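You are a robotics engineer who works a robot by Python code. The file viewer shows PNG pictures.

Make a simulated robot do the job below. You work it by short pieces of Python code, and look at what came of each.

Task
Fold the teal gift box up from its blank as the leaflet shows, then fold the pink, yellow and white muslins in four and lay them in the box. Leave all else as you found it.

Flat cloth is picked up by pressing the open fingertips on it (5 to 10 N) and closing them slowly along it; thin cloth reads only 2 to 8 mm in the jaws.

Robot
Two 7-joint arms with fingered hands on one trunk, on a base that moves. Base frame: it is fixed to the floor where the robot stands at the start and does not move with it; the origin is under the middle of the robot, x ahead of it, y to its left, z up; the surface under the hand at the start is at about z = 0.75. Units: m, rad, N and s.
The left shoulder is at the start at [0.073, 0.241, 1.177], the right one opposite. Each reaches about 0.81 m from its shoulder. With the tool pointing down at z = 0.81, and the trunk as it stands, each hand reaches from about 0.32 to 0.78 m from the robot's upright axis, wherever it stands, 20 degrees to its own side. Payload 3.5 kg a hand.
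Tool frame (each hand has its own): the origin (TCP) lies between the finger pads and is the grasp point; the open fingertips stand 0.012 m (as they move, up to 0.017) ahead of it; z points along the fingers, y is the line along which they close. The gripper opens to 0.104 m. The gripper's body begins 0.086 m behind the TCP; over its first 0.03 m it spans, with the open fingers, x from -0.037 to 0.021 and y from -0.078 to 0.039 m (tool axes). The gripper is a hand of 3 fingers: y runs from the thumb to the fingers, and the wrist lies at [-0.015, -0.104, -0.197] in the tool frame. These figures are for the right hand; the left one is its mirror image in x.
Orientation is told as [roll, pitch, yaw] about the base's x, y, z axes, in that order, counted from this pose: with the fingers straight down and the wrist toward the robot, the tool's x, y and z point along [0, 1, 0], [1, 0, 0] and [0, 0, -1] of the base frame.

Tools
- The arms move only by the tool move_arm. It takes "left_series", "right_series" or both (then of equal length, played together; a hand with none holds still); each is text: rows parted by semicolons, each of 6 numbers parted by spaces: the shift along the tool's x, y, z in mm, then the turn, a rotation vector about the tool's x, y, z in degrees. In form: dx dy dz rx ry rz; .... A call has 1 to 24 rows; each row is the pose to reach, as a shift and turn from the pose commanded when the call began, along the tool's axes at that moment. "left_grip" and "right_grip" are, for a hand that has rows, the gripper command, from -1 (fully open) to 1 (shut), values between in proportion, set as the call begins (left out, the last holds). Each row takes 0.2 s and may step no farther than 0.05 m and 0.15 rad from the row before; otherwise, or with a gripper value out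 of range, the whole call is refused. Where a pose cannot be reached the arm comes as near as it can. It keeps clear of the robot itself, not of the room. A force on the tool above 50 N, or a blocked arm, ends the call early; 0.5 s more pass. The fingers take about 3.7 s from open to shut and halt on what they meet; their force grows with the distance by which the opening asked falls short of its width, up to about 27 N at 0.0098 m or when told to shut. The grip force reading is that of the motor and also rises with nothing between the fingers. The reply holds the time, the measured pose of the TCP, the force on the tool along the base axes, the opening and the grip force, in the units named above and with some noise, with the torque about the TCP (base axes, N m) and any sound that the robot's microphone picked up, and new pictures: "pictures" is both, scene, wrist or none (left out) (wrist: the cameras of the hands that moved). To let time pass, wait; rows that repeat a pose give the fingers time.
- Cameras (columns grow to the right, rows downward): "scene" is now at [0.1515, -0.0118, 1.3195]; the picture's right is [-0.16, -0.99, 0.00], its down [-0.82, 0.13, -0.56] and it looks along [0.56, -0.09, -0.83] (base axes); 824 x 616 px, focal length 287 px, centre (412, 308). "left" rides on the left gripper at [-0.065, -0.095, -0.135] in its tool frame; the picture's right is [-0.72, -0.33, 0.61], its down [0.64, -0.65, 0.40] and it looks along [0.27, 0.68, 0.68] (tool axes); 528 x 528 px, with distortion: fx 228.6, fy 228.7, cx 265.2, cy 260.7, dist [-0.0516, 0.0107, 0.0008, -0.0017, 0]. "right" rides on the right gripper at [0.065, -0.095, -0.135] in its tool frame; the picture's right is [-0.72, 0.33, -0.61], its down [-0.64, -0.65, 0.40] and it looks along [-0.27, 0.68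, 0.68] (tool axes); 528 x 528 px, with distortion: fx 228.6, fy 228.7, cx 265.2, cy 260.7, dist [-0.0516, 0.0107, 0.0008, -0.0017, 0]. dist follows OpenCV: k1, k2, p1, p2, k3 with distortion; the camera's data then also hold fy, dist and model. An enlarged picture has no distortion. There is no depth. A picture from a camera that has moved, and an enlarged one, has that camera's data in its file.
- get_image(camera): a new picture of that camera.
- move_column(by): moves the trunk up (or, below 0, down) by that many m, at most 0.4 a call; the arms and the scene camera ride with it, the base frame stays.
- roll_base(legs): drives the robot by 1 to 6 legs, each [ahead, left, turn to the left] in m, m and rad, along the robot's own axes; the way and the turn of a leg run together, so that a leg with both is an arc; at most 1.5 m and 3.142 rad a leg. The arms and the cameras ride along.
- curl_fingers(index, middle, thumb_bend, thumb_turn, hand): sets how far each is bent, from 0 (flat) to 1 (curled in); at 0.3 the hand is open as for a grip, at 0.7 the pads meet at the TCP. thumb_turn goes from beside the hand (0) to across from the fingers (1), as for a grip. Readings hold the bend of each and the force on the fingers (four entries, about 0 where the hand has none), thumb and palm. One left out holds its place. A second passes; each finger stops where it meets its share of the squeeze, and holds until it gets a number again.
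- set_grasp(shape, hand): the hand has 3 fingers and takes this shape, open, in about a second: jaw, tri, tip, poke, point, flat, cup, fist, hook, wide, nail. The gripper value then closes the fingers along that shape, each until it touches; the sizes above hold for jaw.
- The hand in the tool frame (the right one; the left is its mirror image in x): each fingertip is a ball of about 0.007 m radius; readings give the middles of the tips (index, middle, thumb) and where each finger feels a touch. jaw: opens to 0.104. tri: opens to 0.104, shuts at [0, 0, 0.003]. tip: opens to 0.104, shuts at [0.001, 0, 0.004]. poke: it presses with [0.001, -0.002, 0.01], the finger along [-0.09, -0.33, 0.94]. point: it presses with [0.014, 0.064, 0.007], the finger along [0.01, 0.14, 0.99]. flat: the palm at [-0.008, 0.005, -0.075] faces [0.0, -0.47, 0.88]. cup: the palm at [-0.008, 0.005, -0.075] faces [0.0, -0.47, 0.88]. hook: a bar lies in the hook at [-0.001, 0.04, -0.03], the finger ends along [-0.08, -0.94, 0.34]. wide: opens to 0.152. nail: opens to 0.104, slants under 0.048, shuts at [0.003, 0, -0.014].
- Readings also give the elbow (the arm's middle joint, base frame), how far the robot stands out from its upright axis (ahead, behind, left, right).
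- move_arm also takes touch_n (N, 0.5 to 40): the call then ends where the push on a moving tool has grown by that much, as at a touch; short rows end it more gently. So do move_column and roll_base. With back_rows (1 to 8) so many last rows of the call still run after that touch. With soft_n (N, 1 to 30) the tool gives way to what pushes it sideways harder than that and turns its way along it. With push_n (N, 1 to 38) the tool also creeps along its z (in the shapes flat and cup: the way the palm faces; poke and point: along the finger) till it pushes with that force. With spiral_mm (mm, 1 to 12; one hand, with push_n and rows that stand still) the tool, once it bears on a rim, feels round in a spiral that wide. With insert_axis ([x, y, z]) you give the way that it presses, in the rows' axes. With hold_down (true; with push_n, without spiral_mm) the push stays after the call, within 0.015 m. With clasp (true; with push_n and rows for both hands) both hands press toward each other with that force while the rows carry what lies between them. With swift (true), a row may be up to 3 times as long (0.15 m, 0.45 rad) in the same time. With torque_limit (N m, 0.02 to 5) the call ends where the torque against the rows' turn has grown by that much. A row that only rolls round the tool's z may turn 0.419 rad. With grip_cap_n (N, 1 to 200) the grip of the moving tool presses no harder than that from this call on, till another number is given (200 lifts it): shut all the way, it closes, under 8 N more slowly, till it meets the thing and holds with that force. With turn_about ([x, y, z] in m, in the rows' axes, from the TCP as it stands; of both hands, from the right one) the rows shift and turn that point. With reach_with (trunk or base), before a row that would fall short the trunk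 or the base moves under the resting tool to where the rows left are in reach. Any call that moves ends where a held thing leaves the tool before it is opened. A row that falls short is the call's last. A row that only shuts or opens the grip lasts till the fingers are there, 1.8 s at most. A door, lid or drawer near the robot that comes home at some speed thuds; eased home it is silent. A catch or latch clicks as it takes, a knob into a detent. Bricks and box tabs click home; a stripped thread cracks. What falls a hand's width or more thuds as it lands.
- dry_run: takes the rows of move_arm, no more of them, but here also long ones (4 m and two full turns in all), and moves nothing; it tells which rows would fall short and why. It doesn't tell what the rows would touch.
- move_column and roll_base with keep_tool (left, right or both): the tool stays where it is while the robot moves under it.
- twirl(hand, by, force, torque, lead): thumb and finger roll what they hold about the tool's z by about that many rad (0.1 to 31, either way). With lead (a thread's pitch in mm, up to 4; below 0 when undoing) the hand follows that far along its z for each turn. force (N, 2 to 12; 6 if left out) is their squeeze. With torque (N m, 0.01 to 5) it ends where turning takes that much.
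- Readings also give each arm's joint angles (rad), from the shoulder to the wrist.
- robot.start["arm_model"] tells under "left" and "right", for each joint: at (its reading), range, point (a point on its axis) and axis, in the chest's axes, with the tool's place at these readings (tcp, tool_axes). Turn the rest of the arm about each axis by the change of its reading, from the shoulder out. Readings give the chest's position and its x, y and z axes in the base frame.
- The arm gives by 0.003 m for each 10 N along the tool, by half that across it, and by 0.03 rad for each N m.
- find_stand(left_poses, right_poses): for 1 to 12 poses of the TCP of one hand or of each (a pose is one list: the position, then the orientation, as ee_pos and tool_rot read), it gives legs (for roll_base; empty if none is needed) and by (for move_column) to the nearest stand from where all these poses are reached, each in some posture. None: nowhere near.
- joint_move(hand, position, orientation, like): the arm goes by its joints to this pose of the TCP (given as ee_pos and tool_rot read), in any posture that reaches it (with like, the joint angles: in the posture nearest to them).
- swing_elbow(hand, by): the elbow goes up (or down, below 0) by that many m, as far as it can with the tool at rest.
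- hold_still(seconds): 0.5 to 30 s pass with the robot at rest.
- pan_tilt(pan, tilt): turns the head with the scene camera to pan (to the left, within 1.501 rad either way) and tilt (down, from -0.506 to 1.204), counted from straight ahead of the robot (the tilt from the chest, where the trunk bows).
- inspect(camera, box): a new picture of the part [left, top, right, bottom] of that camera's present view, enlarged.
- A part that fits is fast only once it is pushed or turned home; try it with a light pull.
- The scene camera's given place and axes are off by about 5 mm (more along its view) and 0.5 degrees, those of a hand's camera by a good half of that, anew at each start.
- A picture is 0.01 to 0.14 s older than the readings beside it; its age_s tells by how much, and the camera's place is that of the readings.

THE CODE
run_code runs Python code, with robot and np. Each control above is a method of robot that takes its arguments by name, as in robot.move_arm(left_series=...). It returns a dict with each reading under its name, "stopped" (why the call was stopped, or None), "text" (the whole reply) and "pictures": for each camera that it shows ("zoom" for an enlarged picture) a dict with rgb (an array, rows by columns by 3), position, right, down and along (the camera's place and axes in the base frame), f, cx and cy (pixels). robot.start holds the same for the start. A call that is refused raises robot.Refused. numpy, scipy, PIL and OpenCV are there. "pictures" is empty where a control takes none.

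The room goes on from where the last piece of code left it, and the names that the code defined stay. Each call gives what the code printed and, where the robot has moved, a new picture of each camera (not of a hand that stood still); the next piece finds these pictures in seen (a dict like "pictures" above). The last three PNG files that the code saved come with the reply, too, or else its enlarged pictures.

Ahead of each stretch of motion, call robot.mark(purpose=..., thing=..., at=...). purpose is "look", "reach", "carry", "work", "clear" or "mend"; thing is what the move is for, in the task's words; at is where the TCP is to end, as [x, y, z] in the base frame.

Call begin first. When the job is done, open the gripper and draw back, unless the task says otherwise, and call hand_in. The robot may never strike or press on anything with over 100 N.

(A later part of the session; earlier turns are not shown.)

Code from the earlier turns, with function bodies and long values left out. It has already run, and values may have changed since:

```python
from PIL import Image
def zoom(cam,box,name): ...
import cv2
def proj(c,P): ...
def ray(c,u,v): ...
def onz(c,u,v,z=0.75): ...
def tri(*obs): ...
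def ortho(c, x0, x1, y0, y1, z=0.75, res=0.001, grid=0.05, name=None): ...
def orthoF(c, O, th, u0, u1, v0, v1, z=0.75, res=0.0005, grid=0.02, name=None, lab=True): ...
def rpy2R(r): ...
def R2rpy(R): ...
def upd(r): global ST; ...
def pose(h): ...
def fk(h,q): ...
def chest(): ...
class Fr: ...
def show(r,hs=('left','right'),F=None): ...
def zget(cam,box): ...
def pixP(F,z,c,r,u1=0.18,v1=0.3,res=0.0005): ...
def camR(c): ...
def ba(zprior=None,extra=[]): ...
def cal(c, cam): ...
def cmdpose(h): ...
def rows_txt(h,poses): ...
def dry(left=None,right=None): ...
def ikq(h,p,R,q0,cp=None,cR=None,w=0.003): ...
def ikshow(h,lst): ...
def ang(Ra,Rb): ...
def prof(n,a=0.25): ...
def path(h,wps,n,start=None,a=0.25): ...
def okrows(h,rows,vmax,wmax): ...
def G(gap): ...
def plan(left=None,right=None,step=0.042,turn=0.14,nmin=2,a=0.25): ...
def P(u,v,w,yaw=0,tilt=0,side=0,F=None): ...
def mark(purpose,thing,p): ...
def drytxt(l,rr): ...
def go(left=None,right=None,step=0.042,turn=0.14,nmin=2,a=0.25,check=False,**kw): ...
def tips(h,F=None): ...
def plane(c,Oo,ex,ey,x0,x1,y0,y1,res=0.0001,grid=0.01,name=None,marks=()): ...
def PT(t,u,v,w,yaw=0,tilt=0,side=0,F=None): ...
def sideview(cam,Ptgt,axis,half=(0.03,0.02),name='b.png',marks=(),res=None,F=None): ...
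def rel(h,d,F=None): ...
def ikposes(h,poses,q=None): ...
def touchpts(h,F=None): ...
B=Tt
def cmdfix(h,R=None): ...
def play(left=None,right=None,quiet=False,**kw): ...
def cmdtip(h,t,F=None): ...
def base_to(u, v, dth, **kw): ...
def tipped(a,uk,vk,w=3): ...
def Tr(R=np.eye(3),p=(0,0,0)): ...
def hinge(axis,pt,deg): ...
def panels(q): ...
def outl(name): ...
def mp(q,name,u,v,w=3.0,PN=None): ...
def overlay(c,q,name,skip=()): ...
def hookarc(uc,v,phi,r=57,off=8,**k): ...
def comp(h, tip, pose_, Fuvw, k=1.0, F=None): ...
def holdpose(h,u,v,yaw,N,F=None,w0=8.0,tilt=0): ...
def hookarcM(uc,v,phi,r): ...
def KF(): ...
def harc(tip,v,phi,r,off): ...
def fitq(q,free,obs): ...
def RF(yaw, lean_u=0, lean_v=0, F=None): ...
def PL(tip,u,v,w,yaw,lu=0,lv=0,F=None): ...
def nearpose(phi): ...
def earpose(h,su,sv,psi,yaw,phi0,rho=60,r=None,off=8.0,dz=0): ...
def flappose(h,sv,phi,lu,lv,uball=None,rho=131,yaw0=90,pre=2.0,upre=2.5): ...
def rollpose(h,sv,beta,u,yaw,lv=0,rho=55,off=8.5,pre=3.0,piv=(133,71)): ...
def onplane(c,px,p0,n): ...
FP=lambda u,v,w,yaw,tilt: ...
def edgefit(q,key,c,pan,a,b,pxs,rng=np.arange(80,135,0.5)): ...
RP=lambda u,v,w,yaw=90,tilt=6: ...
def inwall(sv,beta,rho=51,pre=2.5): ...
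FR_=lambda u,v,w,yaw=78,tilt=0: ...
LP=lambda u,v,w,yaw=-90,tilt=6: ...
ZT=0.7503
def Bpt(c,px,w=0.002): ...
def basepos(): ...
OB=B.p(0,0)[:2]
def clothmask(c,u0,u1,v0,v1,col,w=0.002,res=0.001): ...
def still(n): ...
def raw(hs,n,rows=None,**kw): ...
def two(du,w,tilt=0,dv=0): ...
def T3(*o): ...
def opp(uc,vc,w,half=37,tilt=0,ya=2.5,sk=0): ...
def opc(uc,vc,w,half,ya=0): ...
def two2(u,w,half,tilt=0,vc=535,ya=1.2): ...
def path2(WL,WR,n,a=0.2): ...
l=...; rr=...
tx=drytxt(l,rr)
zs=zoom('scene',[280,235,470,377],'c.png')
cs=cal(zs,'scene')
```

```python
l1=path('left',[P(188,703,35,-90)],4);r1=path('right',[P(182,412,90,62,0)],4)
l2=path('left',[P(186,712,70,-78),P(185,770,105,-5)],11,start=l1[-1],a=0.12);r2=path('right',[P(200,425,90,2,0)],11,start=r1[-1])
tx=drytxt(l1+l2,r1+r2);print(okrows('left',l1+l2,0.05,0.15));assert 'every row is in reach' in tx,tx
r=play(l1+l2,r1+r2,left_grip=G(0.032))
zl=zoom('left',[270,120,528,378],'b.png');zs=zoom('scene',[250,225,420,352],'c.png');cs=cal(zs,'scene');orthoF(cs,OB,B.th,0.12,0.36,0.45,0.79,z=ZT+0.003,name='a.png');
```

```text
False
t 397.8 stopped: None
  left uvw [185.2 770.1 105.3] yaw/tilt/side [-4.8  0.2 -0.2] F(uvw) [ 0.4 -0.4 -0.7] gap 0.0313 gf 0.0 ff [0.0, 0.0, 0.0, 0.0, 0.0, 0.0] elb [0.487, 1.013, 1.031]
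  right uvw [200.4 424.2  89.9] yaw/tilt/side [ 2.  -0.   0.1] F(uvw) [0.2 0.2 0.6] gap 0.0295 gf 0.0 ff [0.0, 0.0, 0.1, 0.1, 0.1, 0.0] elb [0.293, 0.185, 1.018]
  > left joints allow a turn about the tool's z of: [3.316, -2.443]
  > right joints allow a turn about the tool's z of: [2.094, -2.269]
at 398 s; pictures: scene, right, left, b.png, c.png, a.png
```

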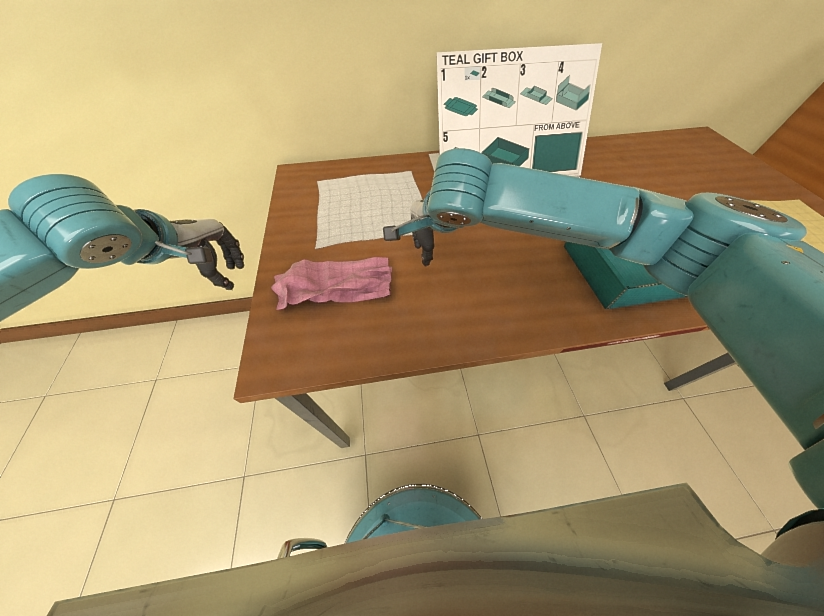

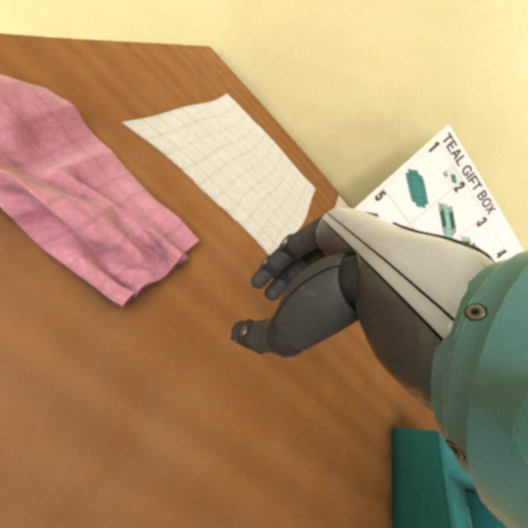

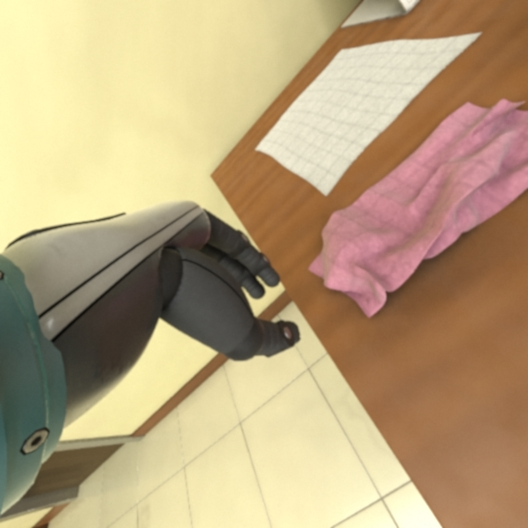

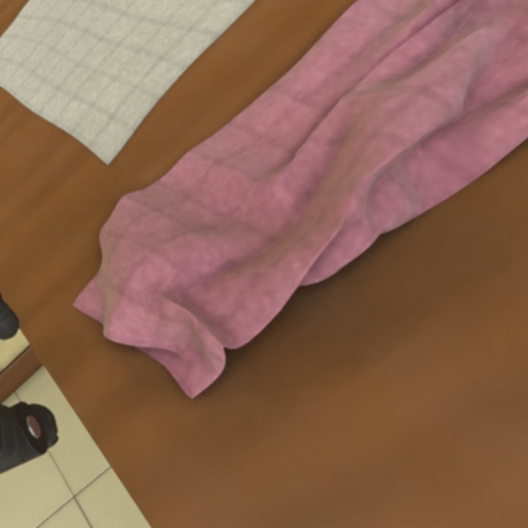

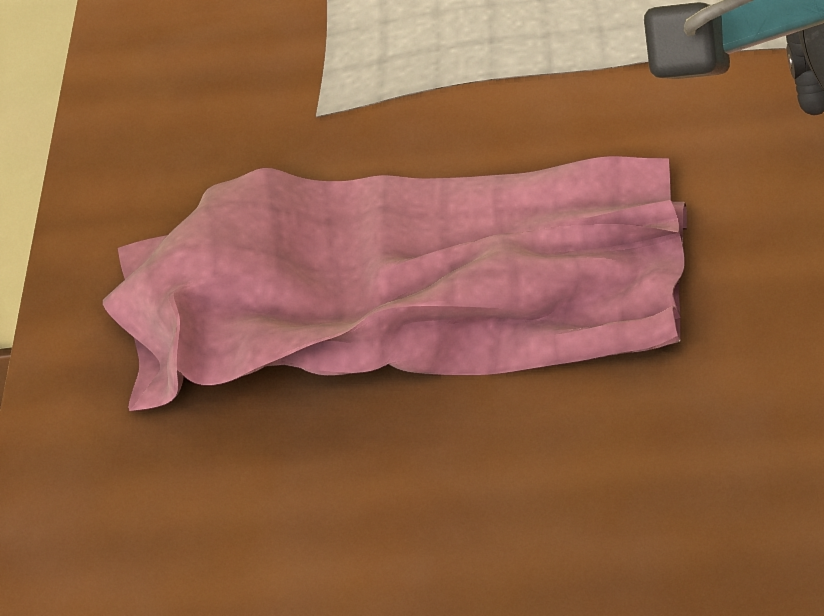

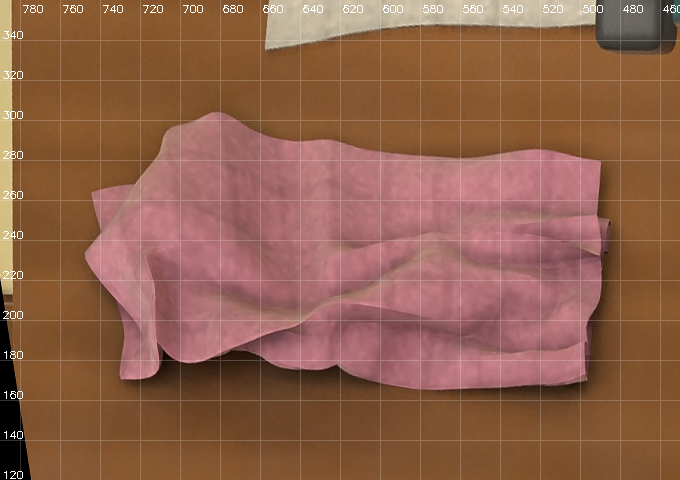

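```python
z=zoom('scene',[250,225,420,352],'a.png')
cs=cal(z,'scene')
l=robot.get_image(camera='left')['pictures']['left']; Image.fromarray(l['rgb']).resize((900,900),Image.BICUBIC).save('b.png')
s=robot.get_image(camera='scene')['pictures']['scene']; Image.fromarray(s['rgb']).save('c.png')
```

```text
at 398 s; pictures: a.png, b.png, c.png
```

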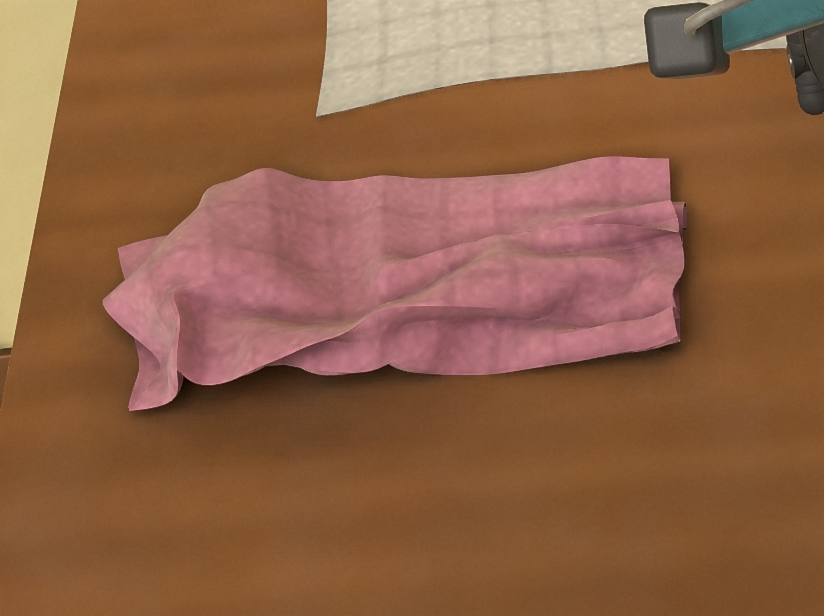

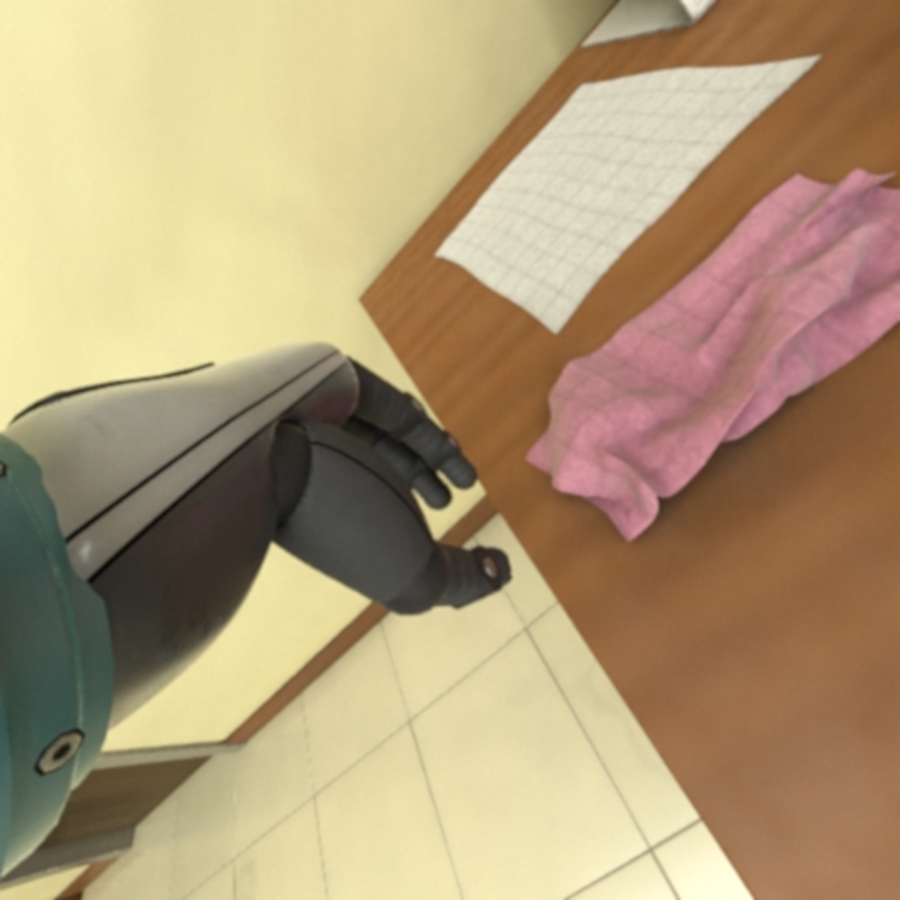

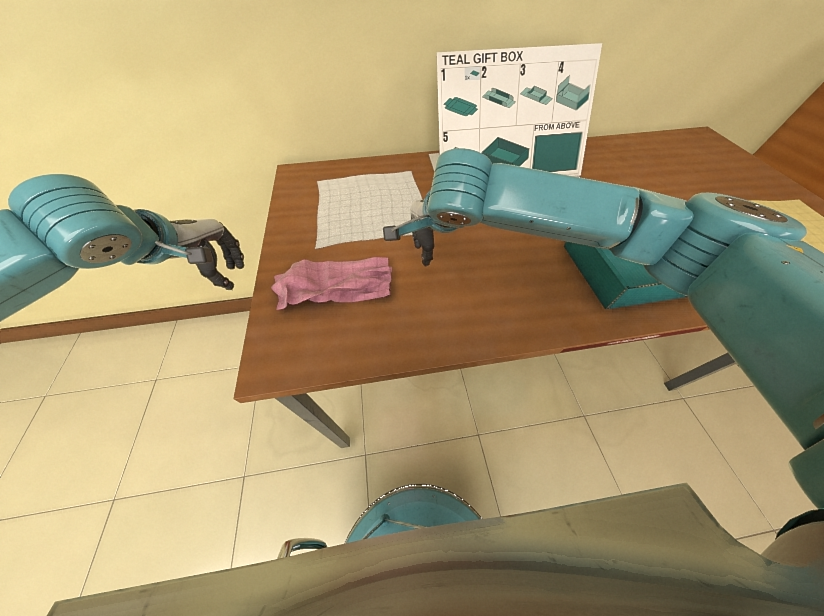

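```python
zs=zoom('scene',[262,250,342,310],'a.png'); cs2=cal(zs,'scene')
zl=zoom('left',[295,185,445,335],'b.png'); 
cl0=robot.get_image(camera='left')['pictures']['left']
zl['parent']=cl0; cl=cal(zl,'left')
s=robot.get_image(camera='scene')['pictures']['scene']; zs['parent']=s; cs2=cal(zs,'scene')
r_=robot.get_image(camera='right')['pictures']['right']; Image.fromarray(r_['rgb']).resize((900,900),Image.BICUBIC).save('c.png')
print(zs['rgb'].shape,zl['rgb'].shape)
```

```text
(616, 824, 3) (528, 528, 3)
at 398 s; pictures: a.png, b.png, c.png
```

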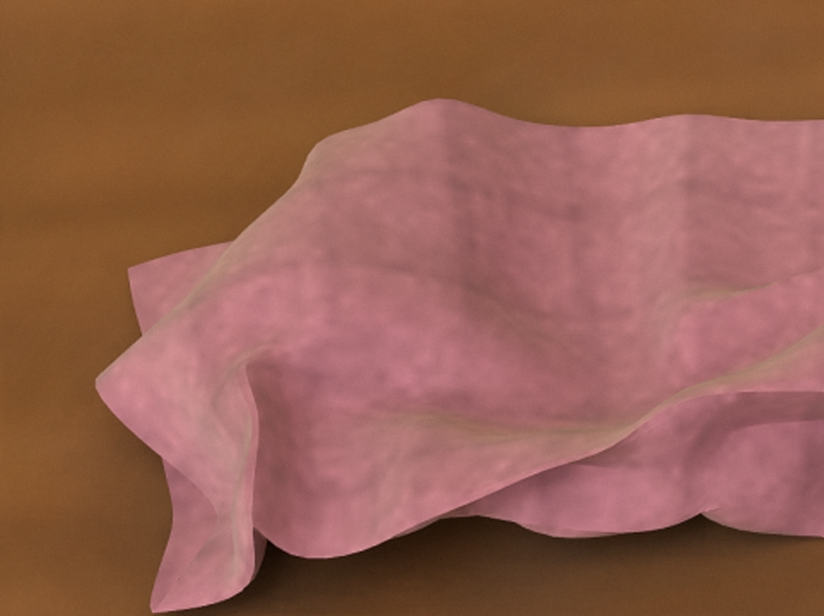

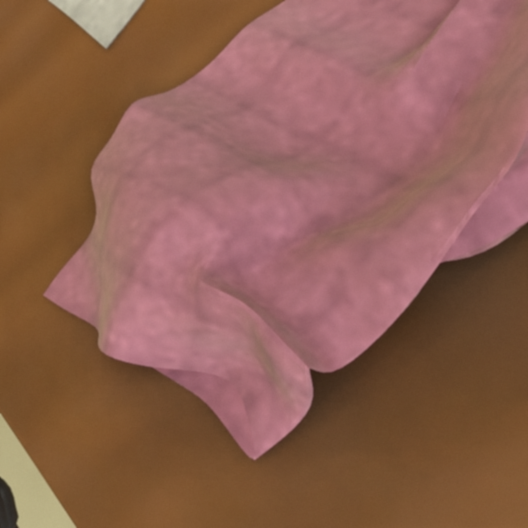

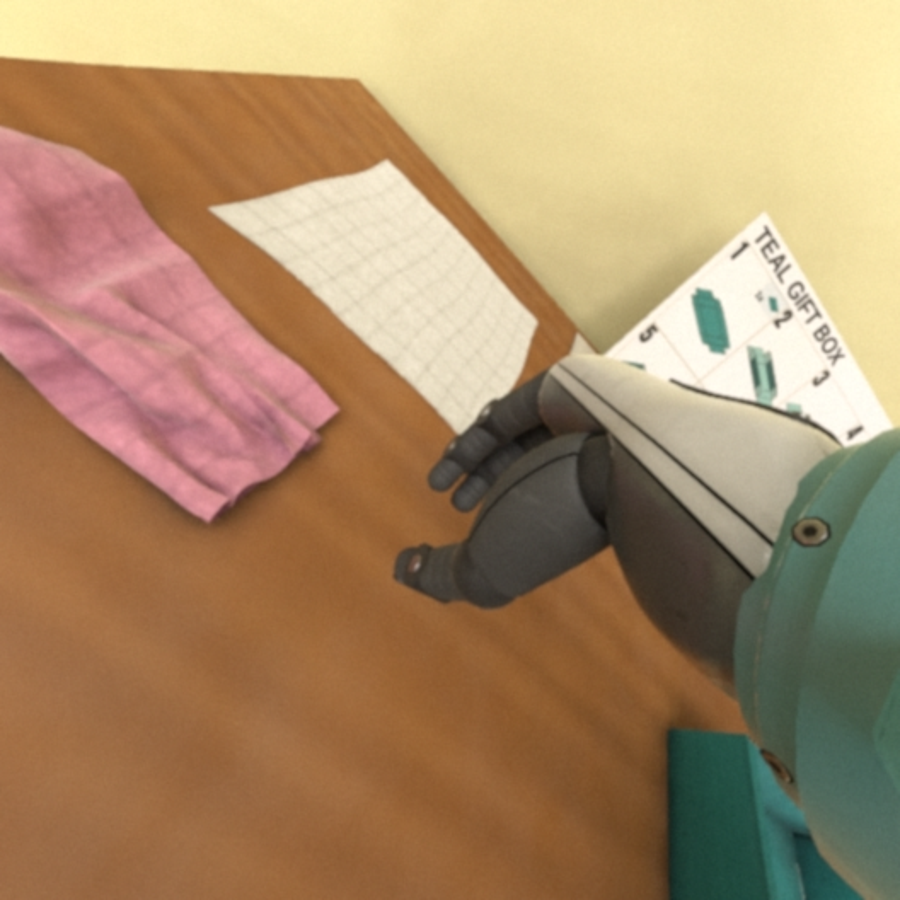

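```python
for nm,a,b in [('botcorner',(128,268),(45,294)),('raised',(96,385),(101,347)),('near',(151,611),(254,459)),('bulge',(438,99),(135,101)),('bulge2',(318,145),(93,175)),('crease',(246,362),(200,279)),('nb',(310,557),(325,372))]:
    print(nm,T3((cs2,*a),(cl,*b)))
z=zoom('scene',[262,245,402,320],'a.png'); z['parent']=s; cs=cal(z,'scene')
im=orthoF(cs,OB,B.th,0.14,0.33,0.46,0.78,z=ZT+0.008,res=0.0003,grid=0,name=None)
g=cv2.cvtColor(im,cv2.COLOR_RGB2GRAY).astype(float)
hp=cv2.GaussianBlur(g,(0,0),2)-cv2.GaussianBlur(g,(0,0),14)
Image.fromarray(np.clip(128+hp*14,0,255).astype(np.uint8)).save('b.png')
orthoF(cs,OB,B.th,0.14,0.33,0.46,0.78,z=ZT+0.008,res=0.0003,name='c.png');
```

```text
botcorner (array([265.1, 745.2,   1.1]), array([0.3, 0.3]))
raised (array([222.3, 741.1,  14.9]), array([0.9, 0.9]))
near (array([169.8, 729.2,   4.4]), array([0.2, 0.2]))
bulge (array([283.8, 673.6,  22.4]), array([0.1, 0.1]))
bulge2 (array([281. , 701.6,  14.2]), array([1.2, 1.2]))
crease (array([208. , 704.3,  31.3]), array([0.1, 0.1]))
nb (array([175.4, 698.2,   7.2]), array([0.8, 0.8]))
at 398 s; pictures: a.png, b.png, c.png
```

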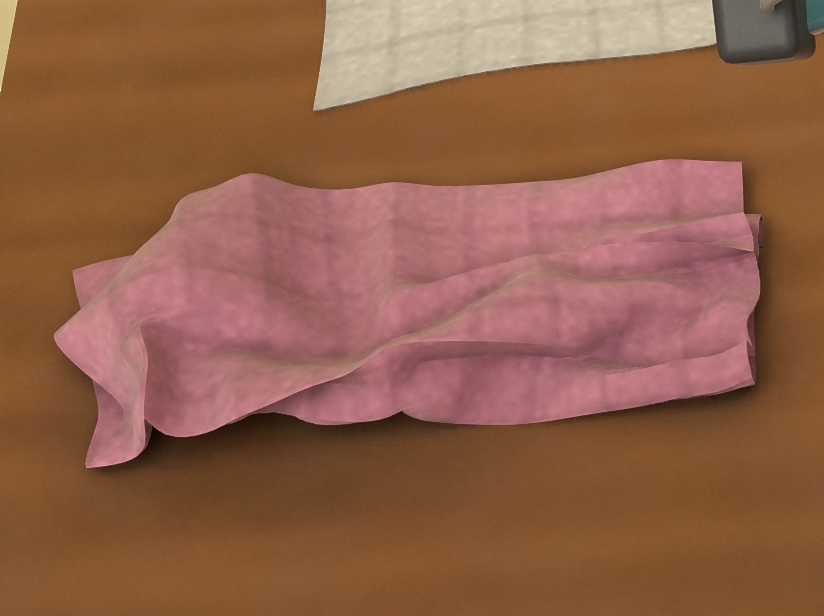

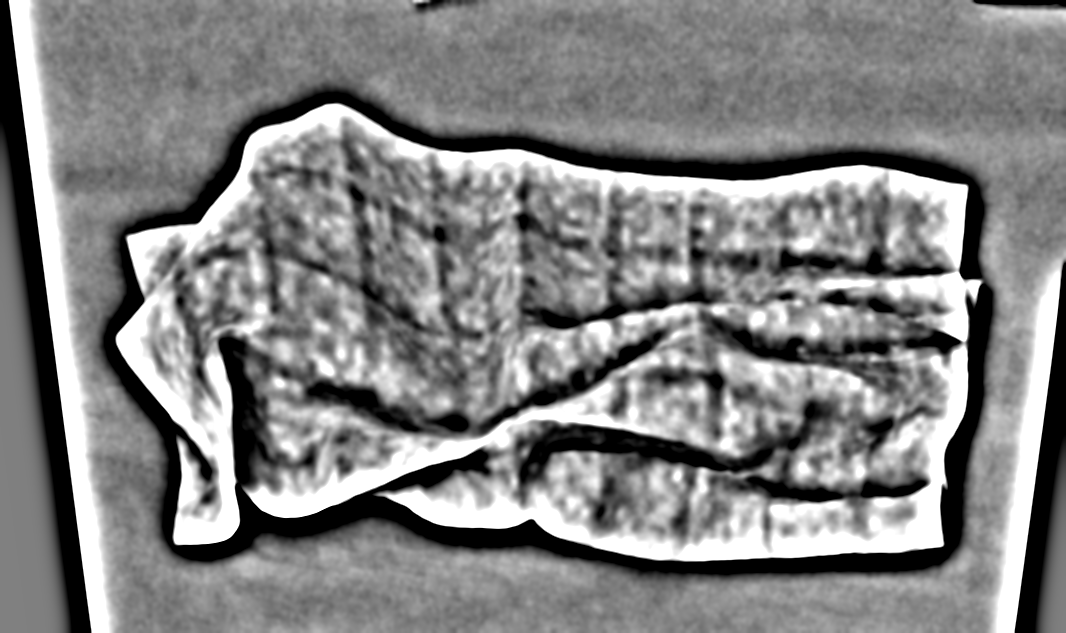

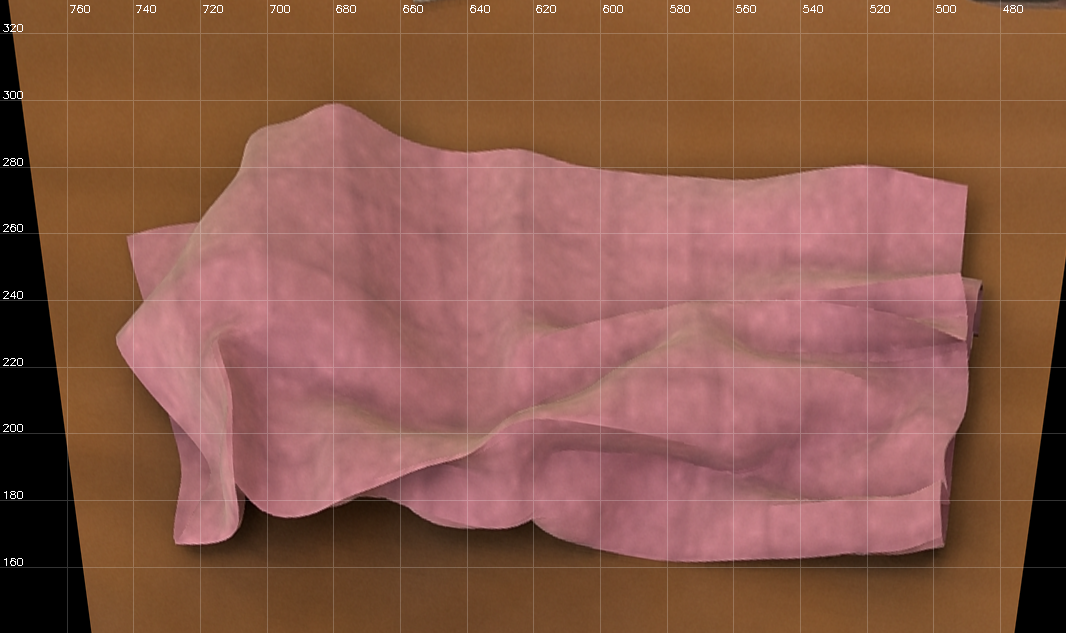

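```python
gL=(252,679);gR=(250,517);yaw=2
pl,pr=two(0,24)
mark('mend','pink muslin',pr)
l,rr=plan([P(238,700,70,0),P(251,680,40,2),pl],[P(236,495,62,2),P(249,516,38,2),pr],step=0.035)
print(len(l),drytxt(l,rr)[:200])
assert 'every row is in reach' in drytxt(l,rr)
r=play(l,rr,left_grip=G(0.027),right_grip=G(0.027))
print(tips('left').round(),tips('right').round())
z=zoom('scene',[250,215,420,342],'a.png')
zoom('left',[200,200,400,400],'b.png');zoom('right',[128,200,328,400],'c.png');
```

```text
6 every row is in reach
left fingertips at the last pose, as now bent (base frame): [[0.744, 0.58, 0.771], [0.749, 0.597, 0.771], [0.701, 0.6, 0.772]]
right fingertips at the last pose, as now bent (bas
t 399.4 stopped: None
  left uvw [252.1 678.7  24.1] yaw/tilt/side [ 1.9 -0.  -0.2] F(uvw) [ 0.3  0.5 -0.4] gap 0.0267 gf 0.0 ff [0.1, 0.0, 0.1, 0.0, 0.0, 0.0] elb [0.52, 0.897, 0.979]
  right uvw [249.3 516.6  23.7] yaw/tilt/side [ 2.1 -0.   0.1] F(uvw) [0.1 0.6 0.9] gap 0.0279 gf 5.8 ff [0.0, 0.0, 0.0, 0.0, 0.0, 0.0] elb [0.347, 0.281, 0.993]
  > left joints allow a turn about the tool's z of: [1.745, -1.571]
  > right joints allow a turn about the tool's z of: [1.047, -1.396]
[[272. 673.  19.]
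 [272. 690.  20.]
 [231. 678.  21.]] [[269. 523.  20.]
 [270. 507.  20.]
 [228. 516.  23.]]
at 400 s; pictures: scene, right, left, a.png, b.png, c.png
```

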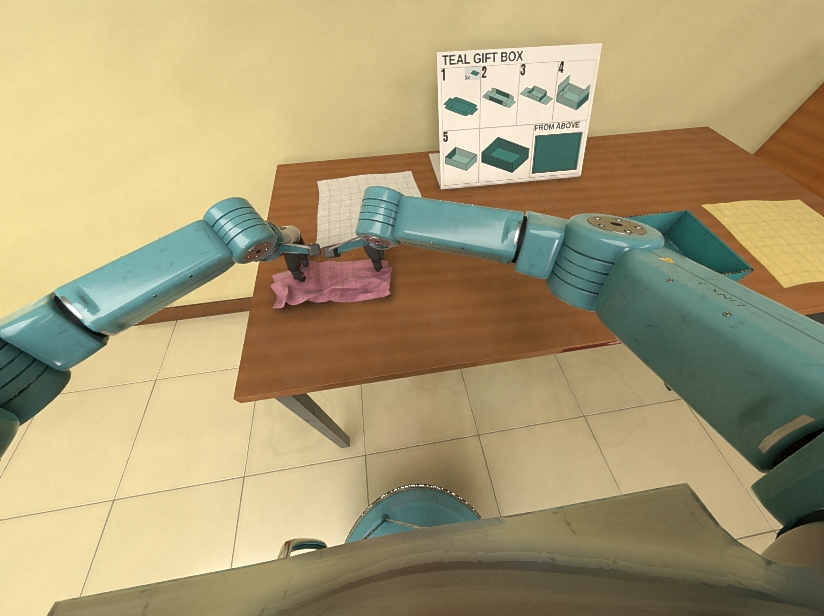

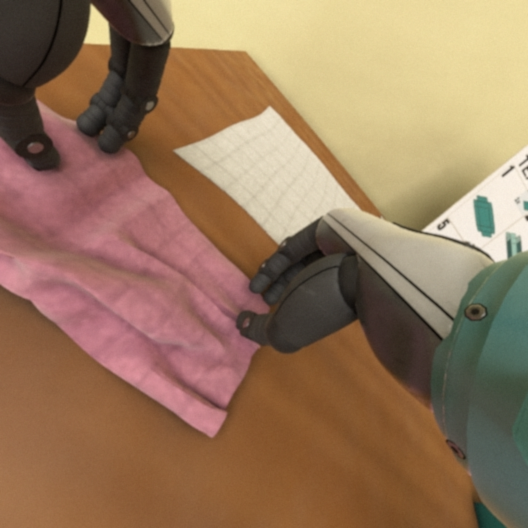

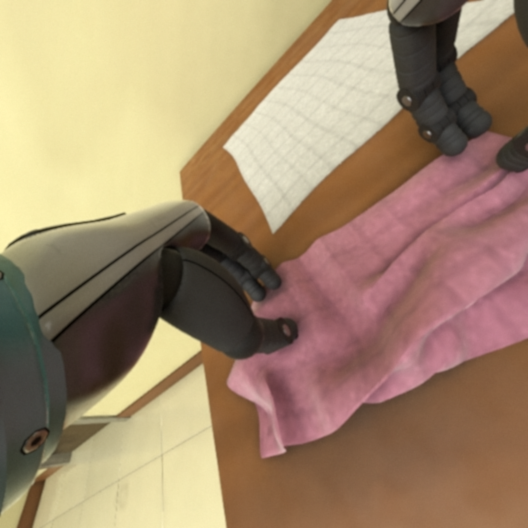

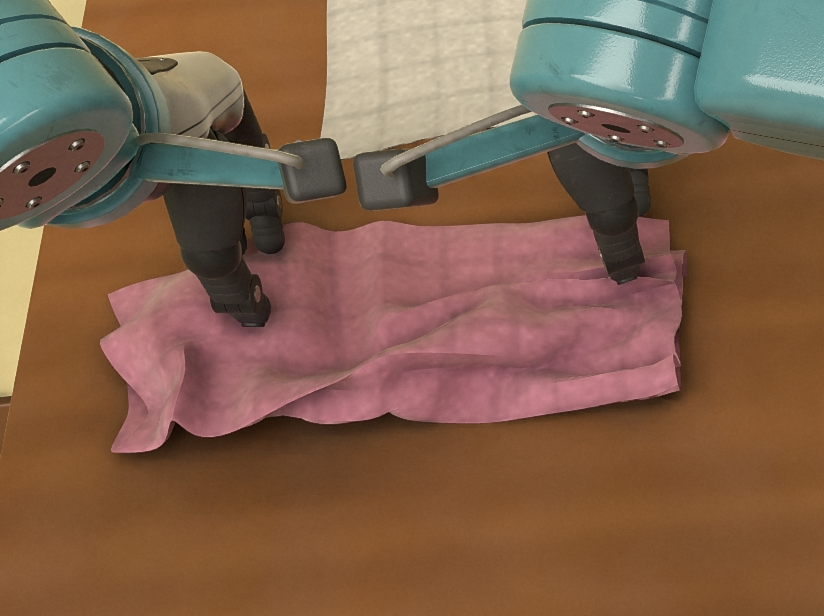

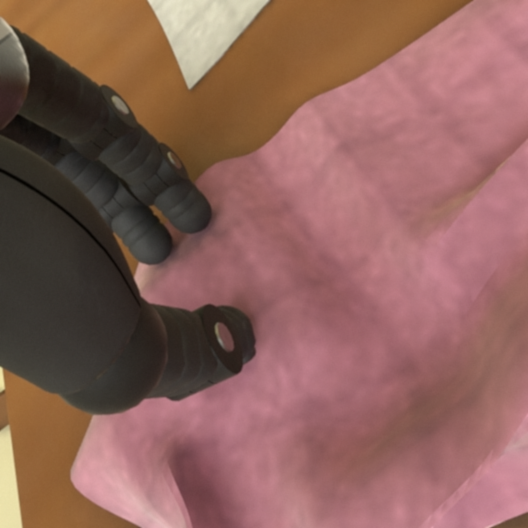

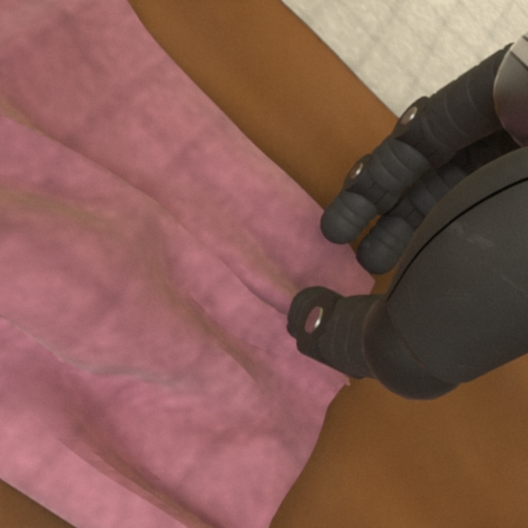

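```python
hs=['left','right']
r=raw(hs,4,rows='0 0 4 0 0 0;0 0 7 0 0 0;0 0 8 0 0 0;0 0 8 0 0 0',push_n=3)
r=raw(hs,2,push_n=3,left_grip=1,right_grip=1,grip_cap_n=7)
for h in hs: cmdfix(h,pose(h)[1])
gL=(252,680);gR=(250,516)
a,b=two(0,35);c,d=two(-12,70)
l,rr=plan([a,c],[b,d],step=0.02)
assert 'every row is in reach' in drytxt(l,rr)
r=play(l,rr)
z=zoom('scene',[250,215,420,342],'a.png')
zoom('left',[200,180,480,460],'b.png');zoom('right',[48,180,328,460],'c.png');
```

```text
t 401.1 stopped: None
  left uvw [252.4 678.5  13.3] yaw/tilt/side [ 1.9  0.1 -0.3] F(uvw) [-0.1 -0.4  4.8] gap 0.0273 gf 0.0 ff [0.1, 0.0, 0.0, 0.0, 0.0, 0.1] elb [0.518, 0.896, 0.974]
  right uvw [249.  516.5  19.8] yaw/tilt/side [ 2.1 -0.   0.1] F(uvw) [0.2 0.4 3.8] gap 0.0226 gf 0.6 ff [0.0, 0.0, 0.1, 0.0, 0.0, 0.1] elb [0.347, 0.281, 0.991]
  > left joints allow a turn about the tool's z of: [1.745, -1.571]
  > right joints allow a turn about the tool's z of: [1.047, -1.396]
t 403.9 stopped: None
  left uvw [252.5 678.8  14.3] yaw/tilt/side [ 1.8  0.1 -0.3] F(uvw) [0.1 0.3 2.9] gap 0.0 gf 7.0 ff [0.0, 0.0, 0.0, 0.0, 0.1, 0.0] elb [0.518, 0.896, 0.974]
  right uvw [249.3 516.4  15. ] yaw/tilt/side [ 2.1 -0.   0.1] F(uvw) [0.9 0.2 2.7] gap 0.0065 gf 6.9 ff [0.1, 0.1, 0.0, 0.0, 0.1, 0.0] elb [0.346, 0.282, 0.988]
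  > left_mean force: [0.23, 0.02, 3.09]
  > right_mean force: [1.15, -0.02, 2.78]
  > left joints allow a turn about the tool's z of: [1.745, -1.571]
  > right joints allow a turn about the tool's z of: [0.873, -1.396]
t 404.9 stopped: stopped in row 4 (right hand): the held thing left the tool; the commanded pose is now the measured one
  left uvw [244.9 680.2  59.9] yaw/tilt/side [ 2.3 -0.1  0.3] F(uvw) [ 0.4 -0.1 -0.9] gap 0.0 gf 6.9 ff [0.0, 0.0, 0.0, 0.0, 0.0, 0.0] elb [0.524, 0.902, 0.991]
  right uvw [243.6 515.8  60.3] yaw/tilt/side [ 2.1 -0.   0. ] F(uvw) [0.4 0.  0.2] gap 0.0 gf 6.7 ff [0.1, 0.0, 0.0, 0.0, 0.1, 0.0] elb [0.348, 0.272, 1.006]
  > left joints allow a turn about the tool's z of: [1.92, -1.745]
  > right joints allow a turn about the tool's z of: [1.047, -1.571]
  > stopped in row 4 (right hand): the held thing left the tool; the commanded pose is now the measured one
at 405 s; pictures: scene, right, left, a.png, b.png, c.png
```

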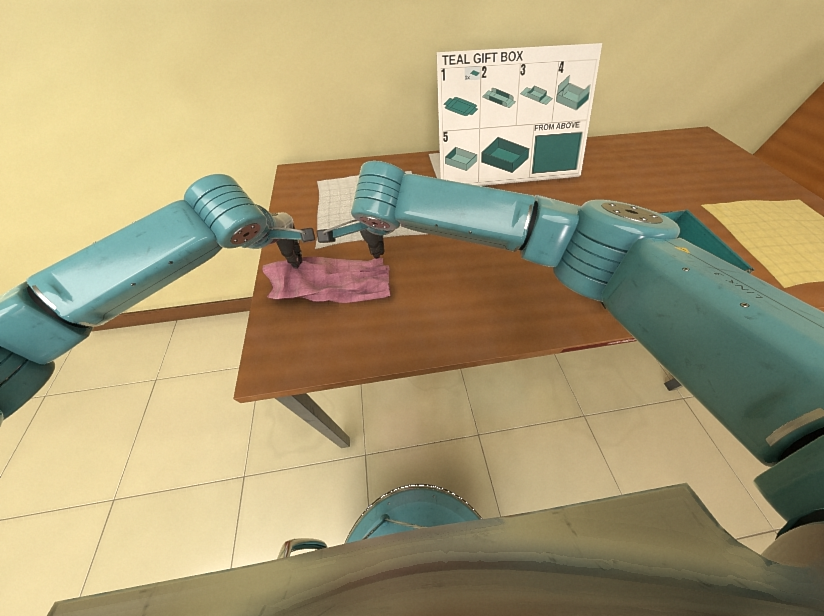

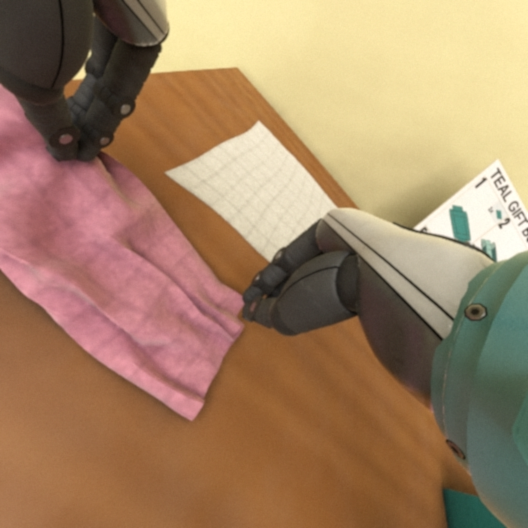

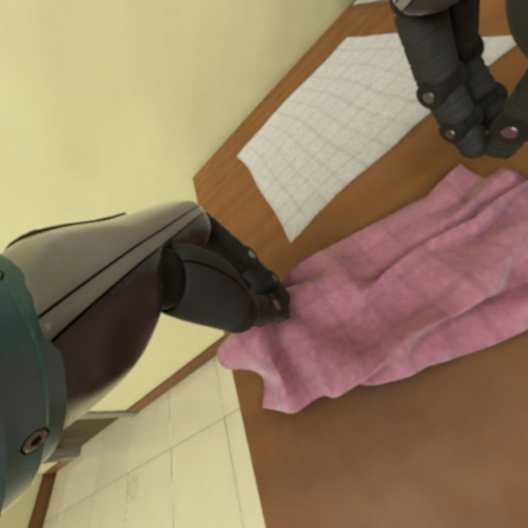

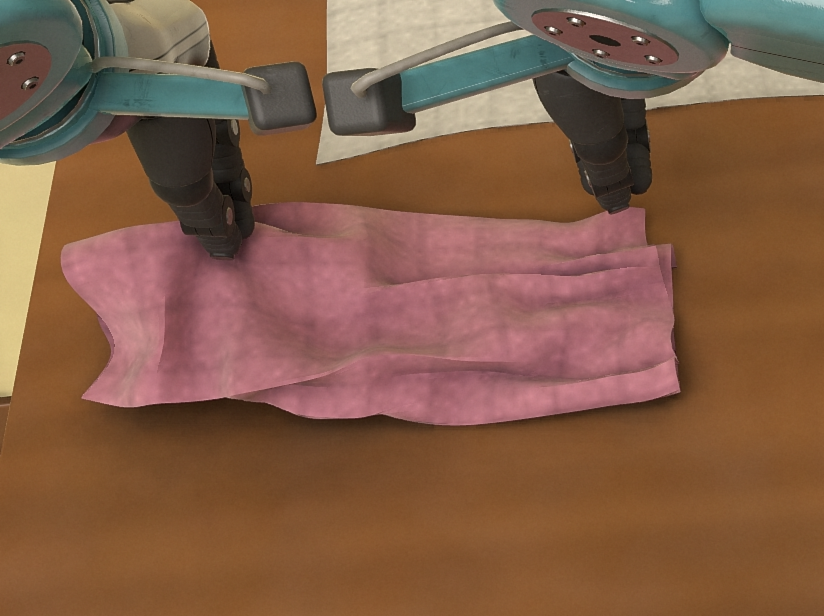

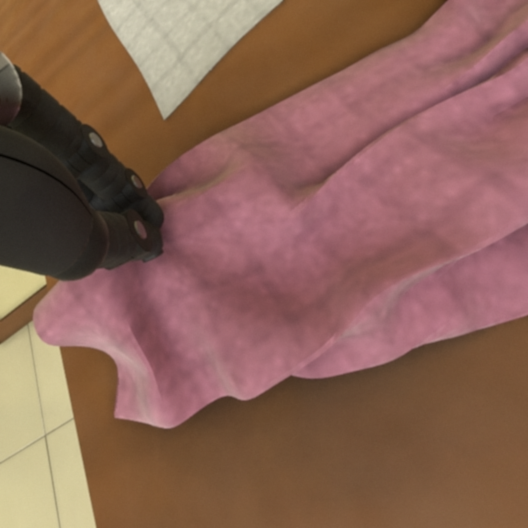

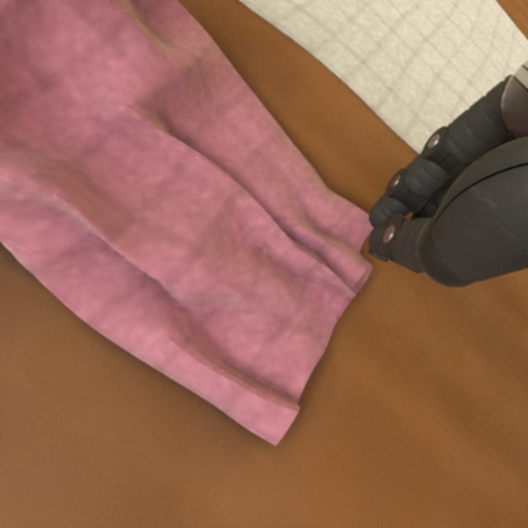

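```python
s=robot.get_image(camera='scene')['pictures']['scene']
zs=zoom('scene',[335,250,405,303],'a.png'); zs['parent']=s; cs2=cal(zs,'scene')
r0=robot.get_image(camera='right')['pictures']['right']
zr=zoom('right',[150,260,290,400],'b.png'); zr['parent']=r0; cr=cal(zr,'right')
z=zget('scene',[250,215,420,342]); z['parent']=s; cs=cal(z,'scene')
orthoF(cs,OB,B.th,0.14,0.33,0.46,0.78,z=ZT+0.004,res=0.0003,name='c.png');
```

```text
at 405 s; pictures: a.png, b.png, c.png
```

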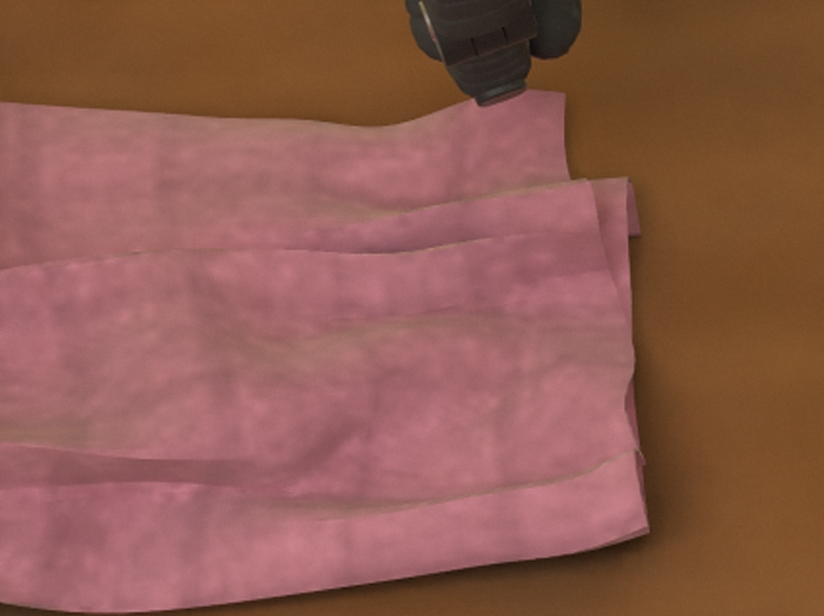

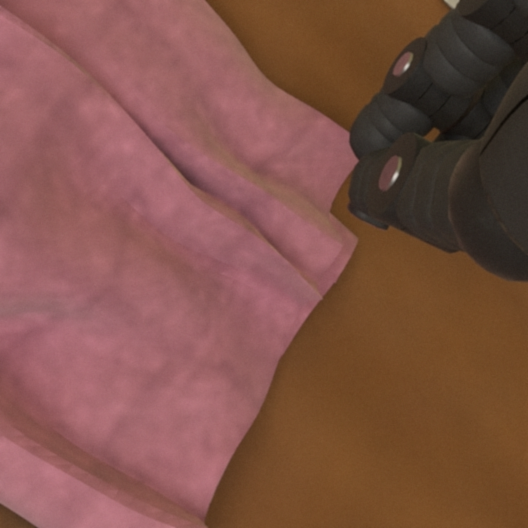

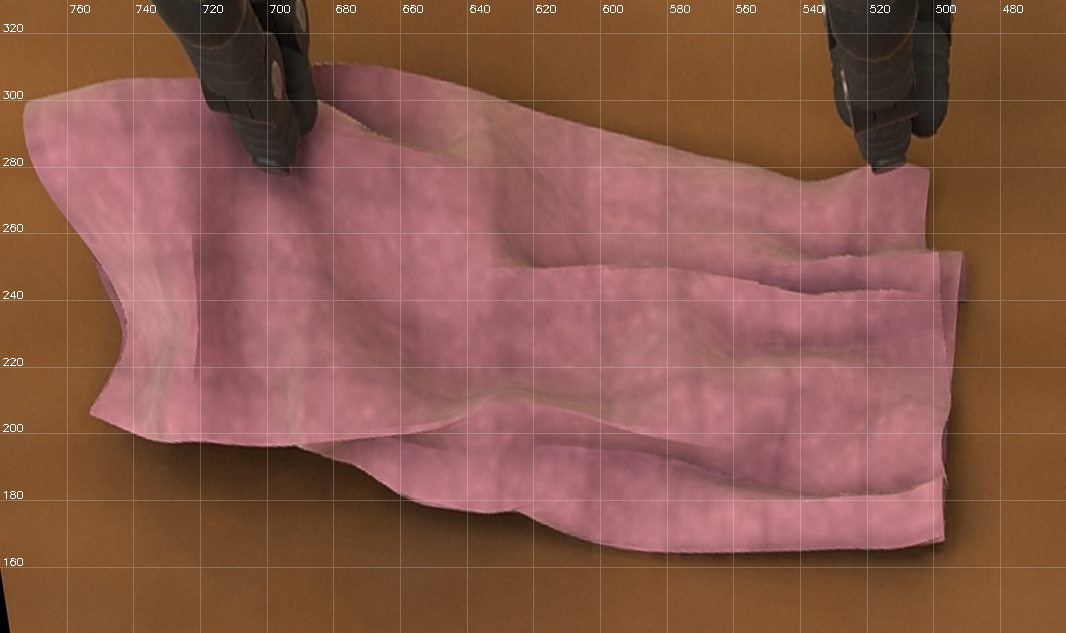

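```python
tp=P(269,519,19,2)
mark('mend','pink muslin',P(300,519,12,2))
l,rr=plan(None,[P(263,518,36,2),tp],step=0.025)
assert 'every row is in reach' in drytxt(l,rr)
r=play(l,rr)
print(robot.dry_run(right_series='0 32 6 0 0 0')['text'][:100])
r=raw(['right'],3,rows='0 0 3 0 0 0;0 0 5 0 0 0;0 0 5 0 0 0',push_n=4)
r=raw(['right'],5,rows='0 6 0 0 0 0;0 14 0 0 0 0;0 22 0 0 0 0;0 29 0 0 0 0;0 33 0 0 0 0',push_n=3)
z=zoom('scene',[270,215,440,342],'a.png')
zoom('left',[280,100,520,340],'b.png');zoom('right',[128,220,328,420],'c.png');
```

```text
t 406.3 stopped: None
  right uvw [269.4 517.7  18.5] yaw/tilt/side [ 2.1 -0.1  0. ] F(uvw) [0.3 0.2 0.6] gap 0.0 gf 7.5 ff [0.0, 0.0, 0.1, 0.1, 0.0, 0.0] elb [0.352, 0.295, 0.991]
  > right joints allow a turn about the tool's z of: [0.698, -1.222]
every row is in reach
right fingertips at the last pose, as now bent (base frame): [[0.724, 0.431, 0
t 407.2 stopped: None
  right uvw [269.7 517.8  12.4] yaw/tilt/side [ 2.1 -0.   0.1] F(uvw) [0.3 0.1 2.2] gap 0.0 gf 6.9 ff [0.1, 0.0, 0.0, 0.1, 0.0, 0.0] elb [0.351, 0.297, 0.988]
  > right joints allow a turn about the tool's z of: [0.698, -1.222]
t 408.7 stopped: None
  right uvw [302.3 519.5  12.2] yaw/tilt/side [ 2.1 -0.1  0. ] F(uvw) [ 0.1 -0.1  0.4] gap 0.0 gf 7.0 ff [0.0, 0.0, 0.0, 0.1, 0.1, 0.0] elb [0.363, 0.325, 0.996]
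  > right joints allow a turn about the tool's z of: [0.524, -0.873]
at 409 s; pictures: scene, right, a.png, b.png, c.png
```

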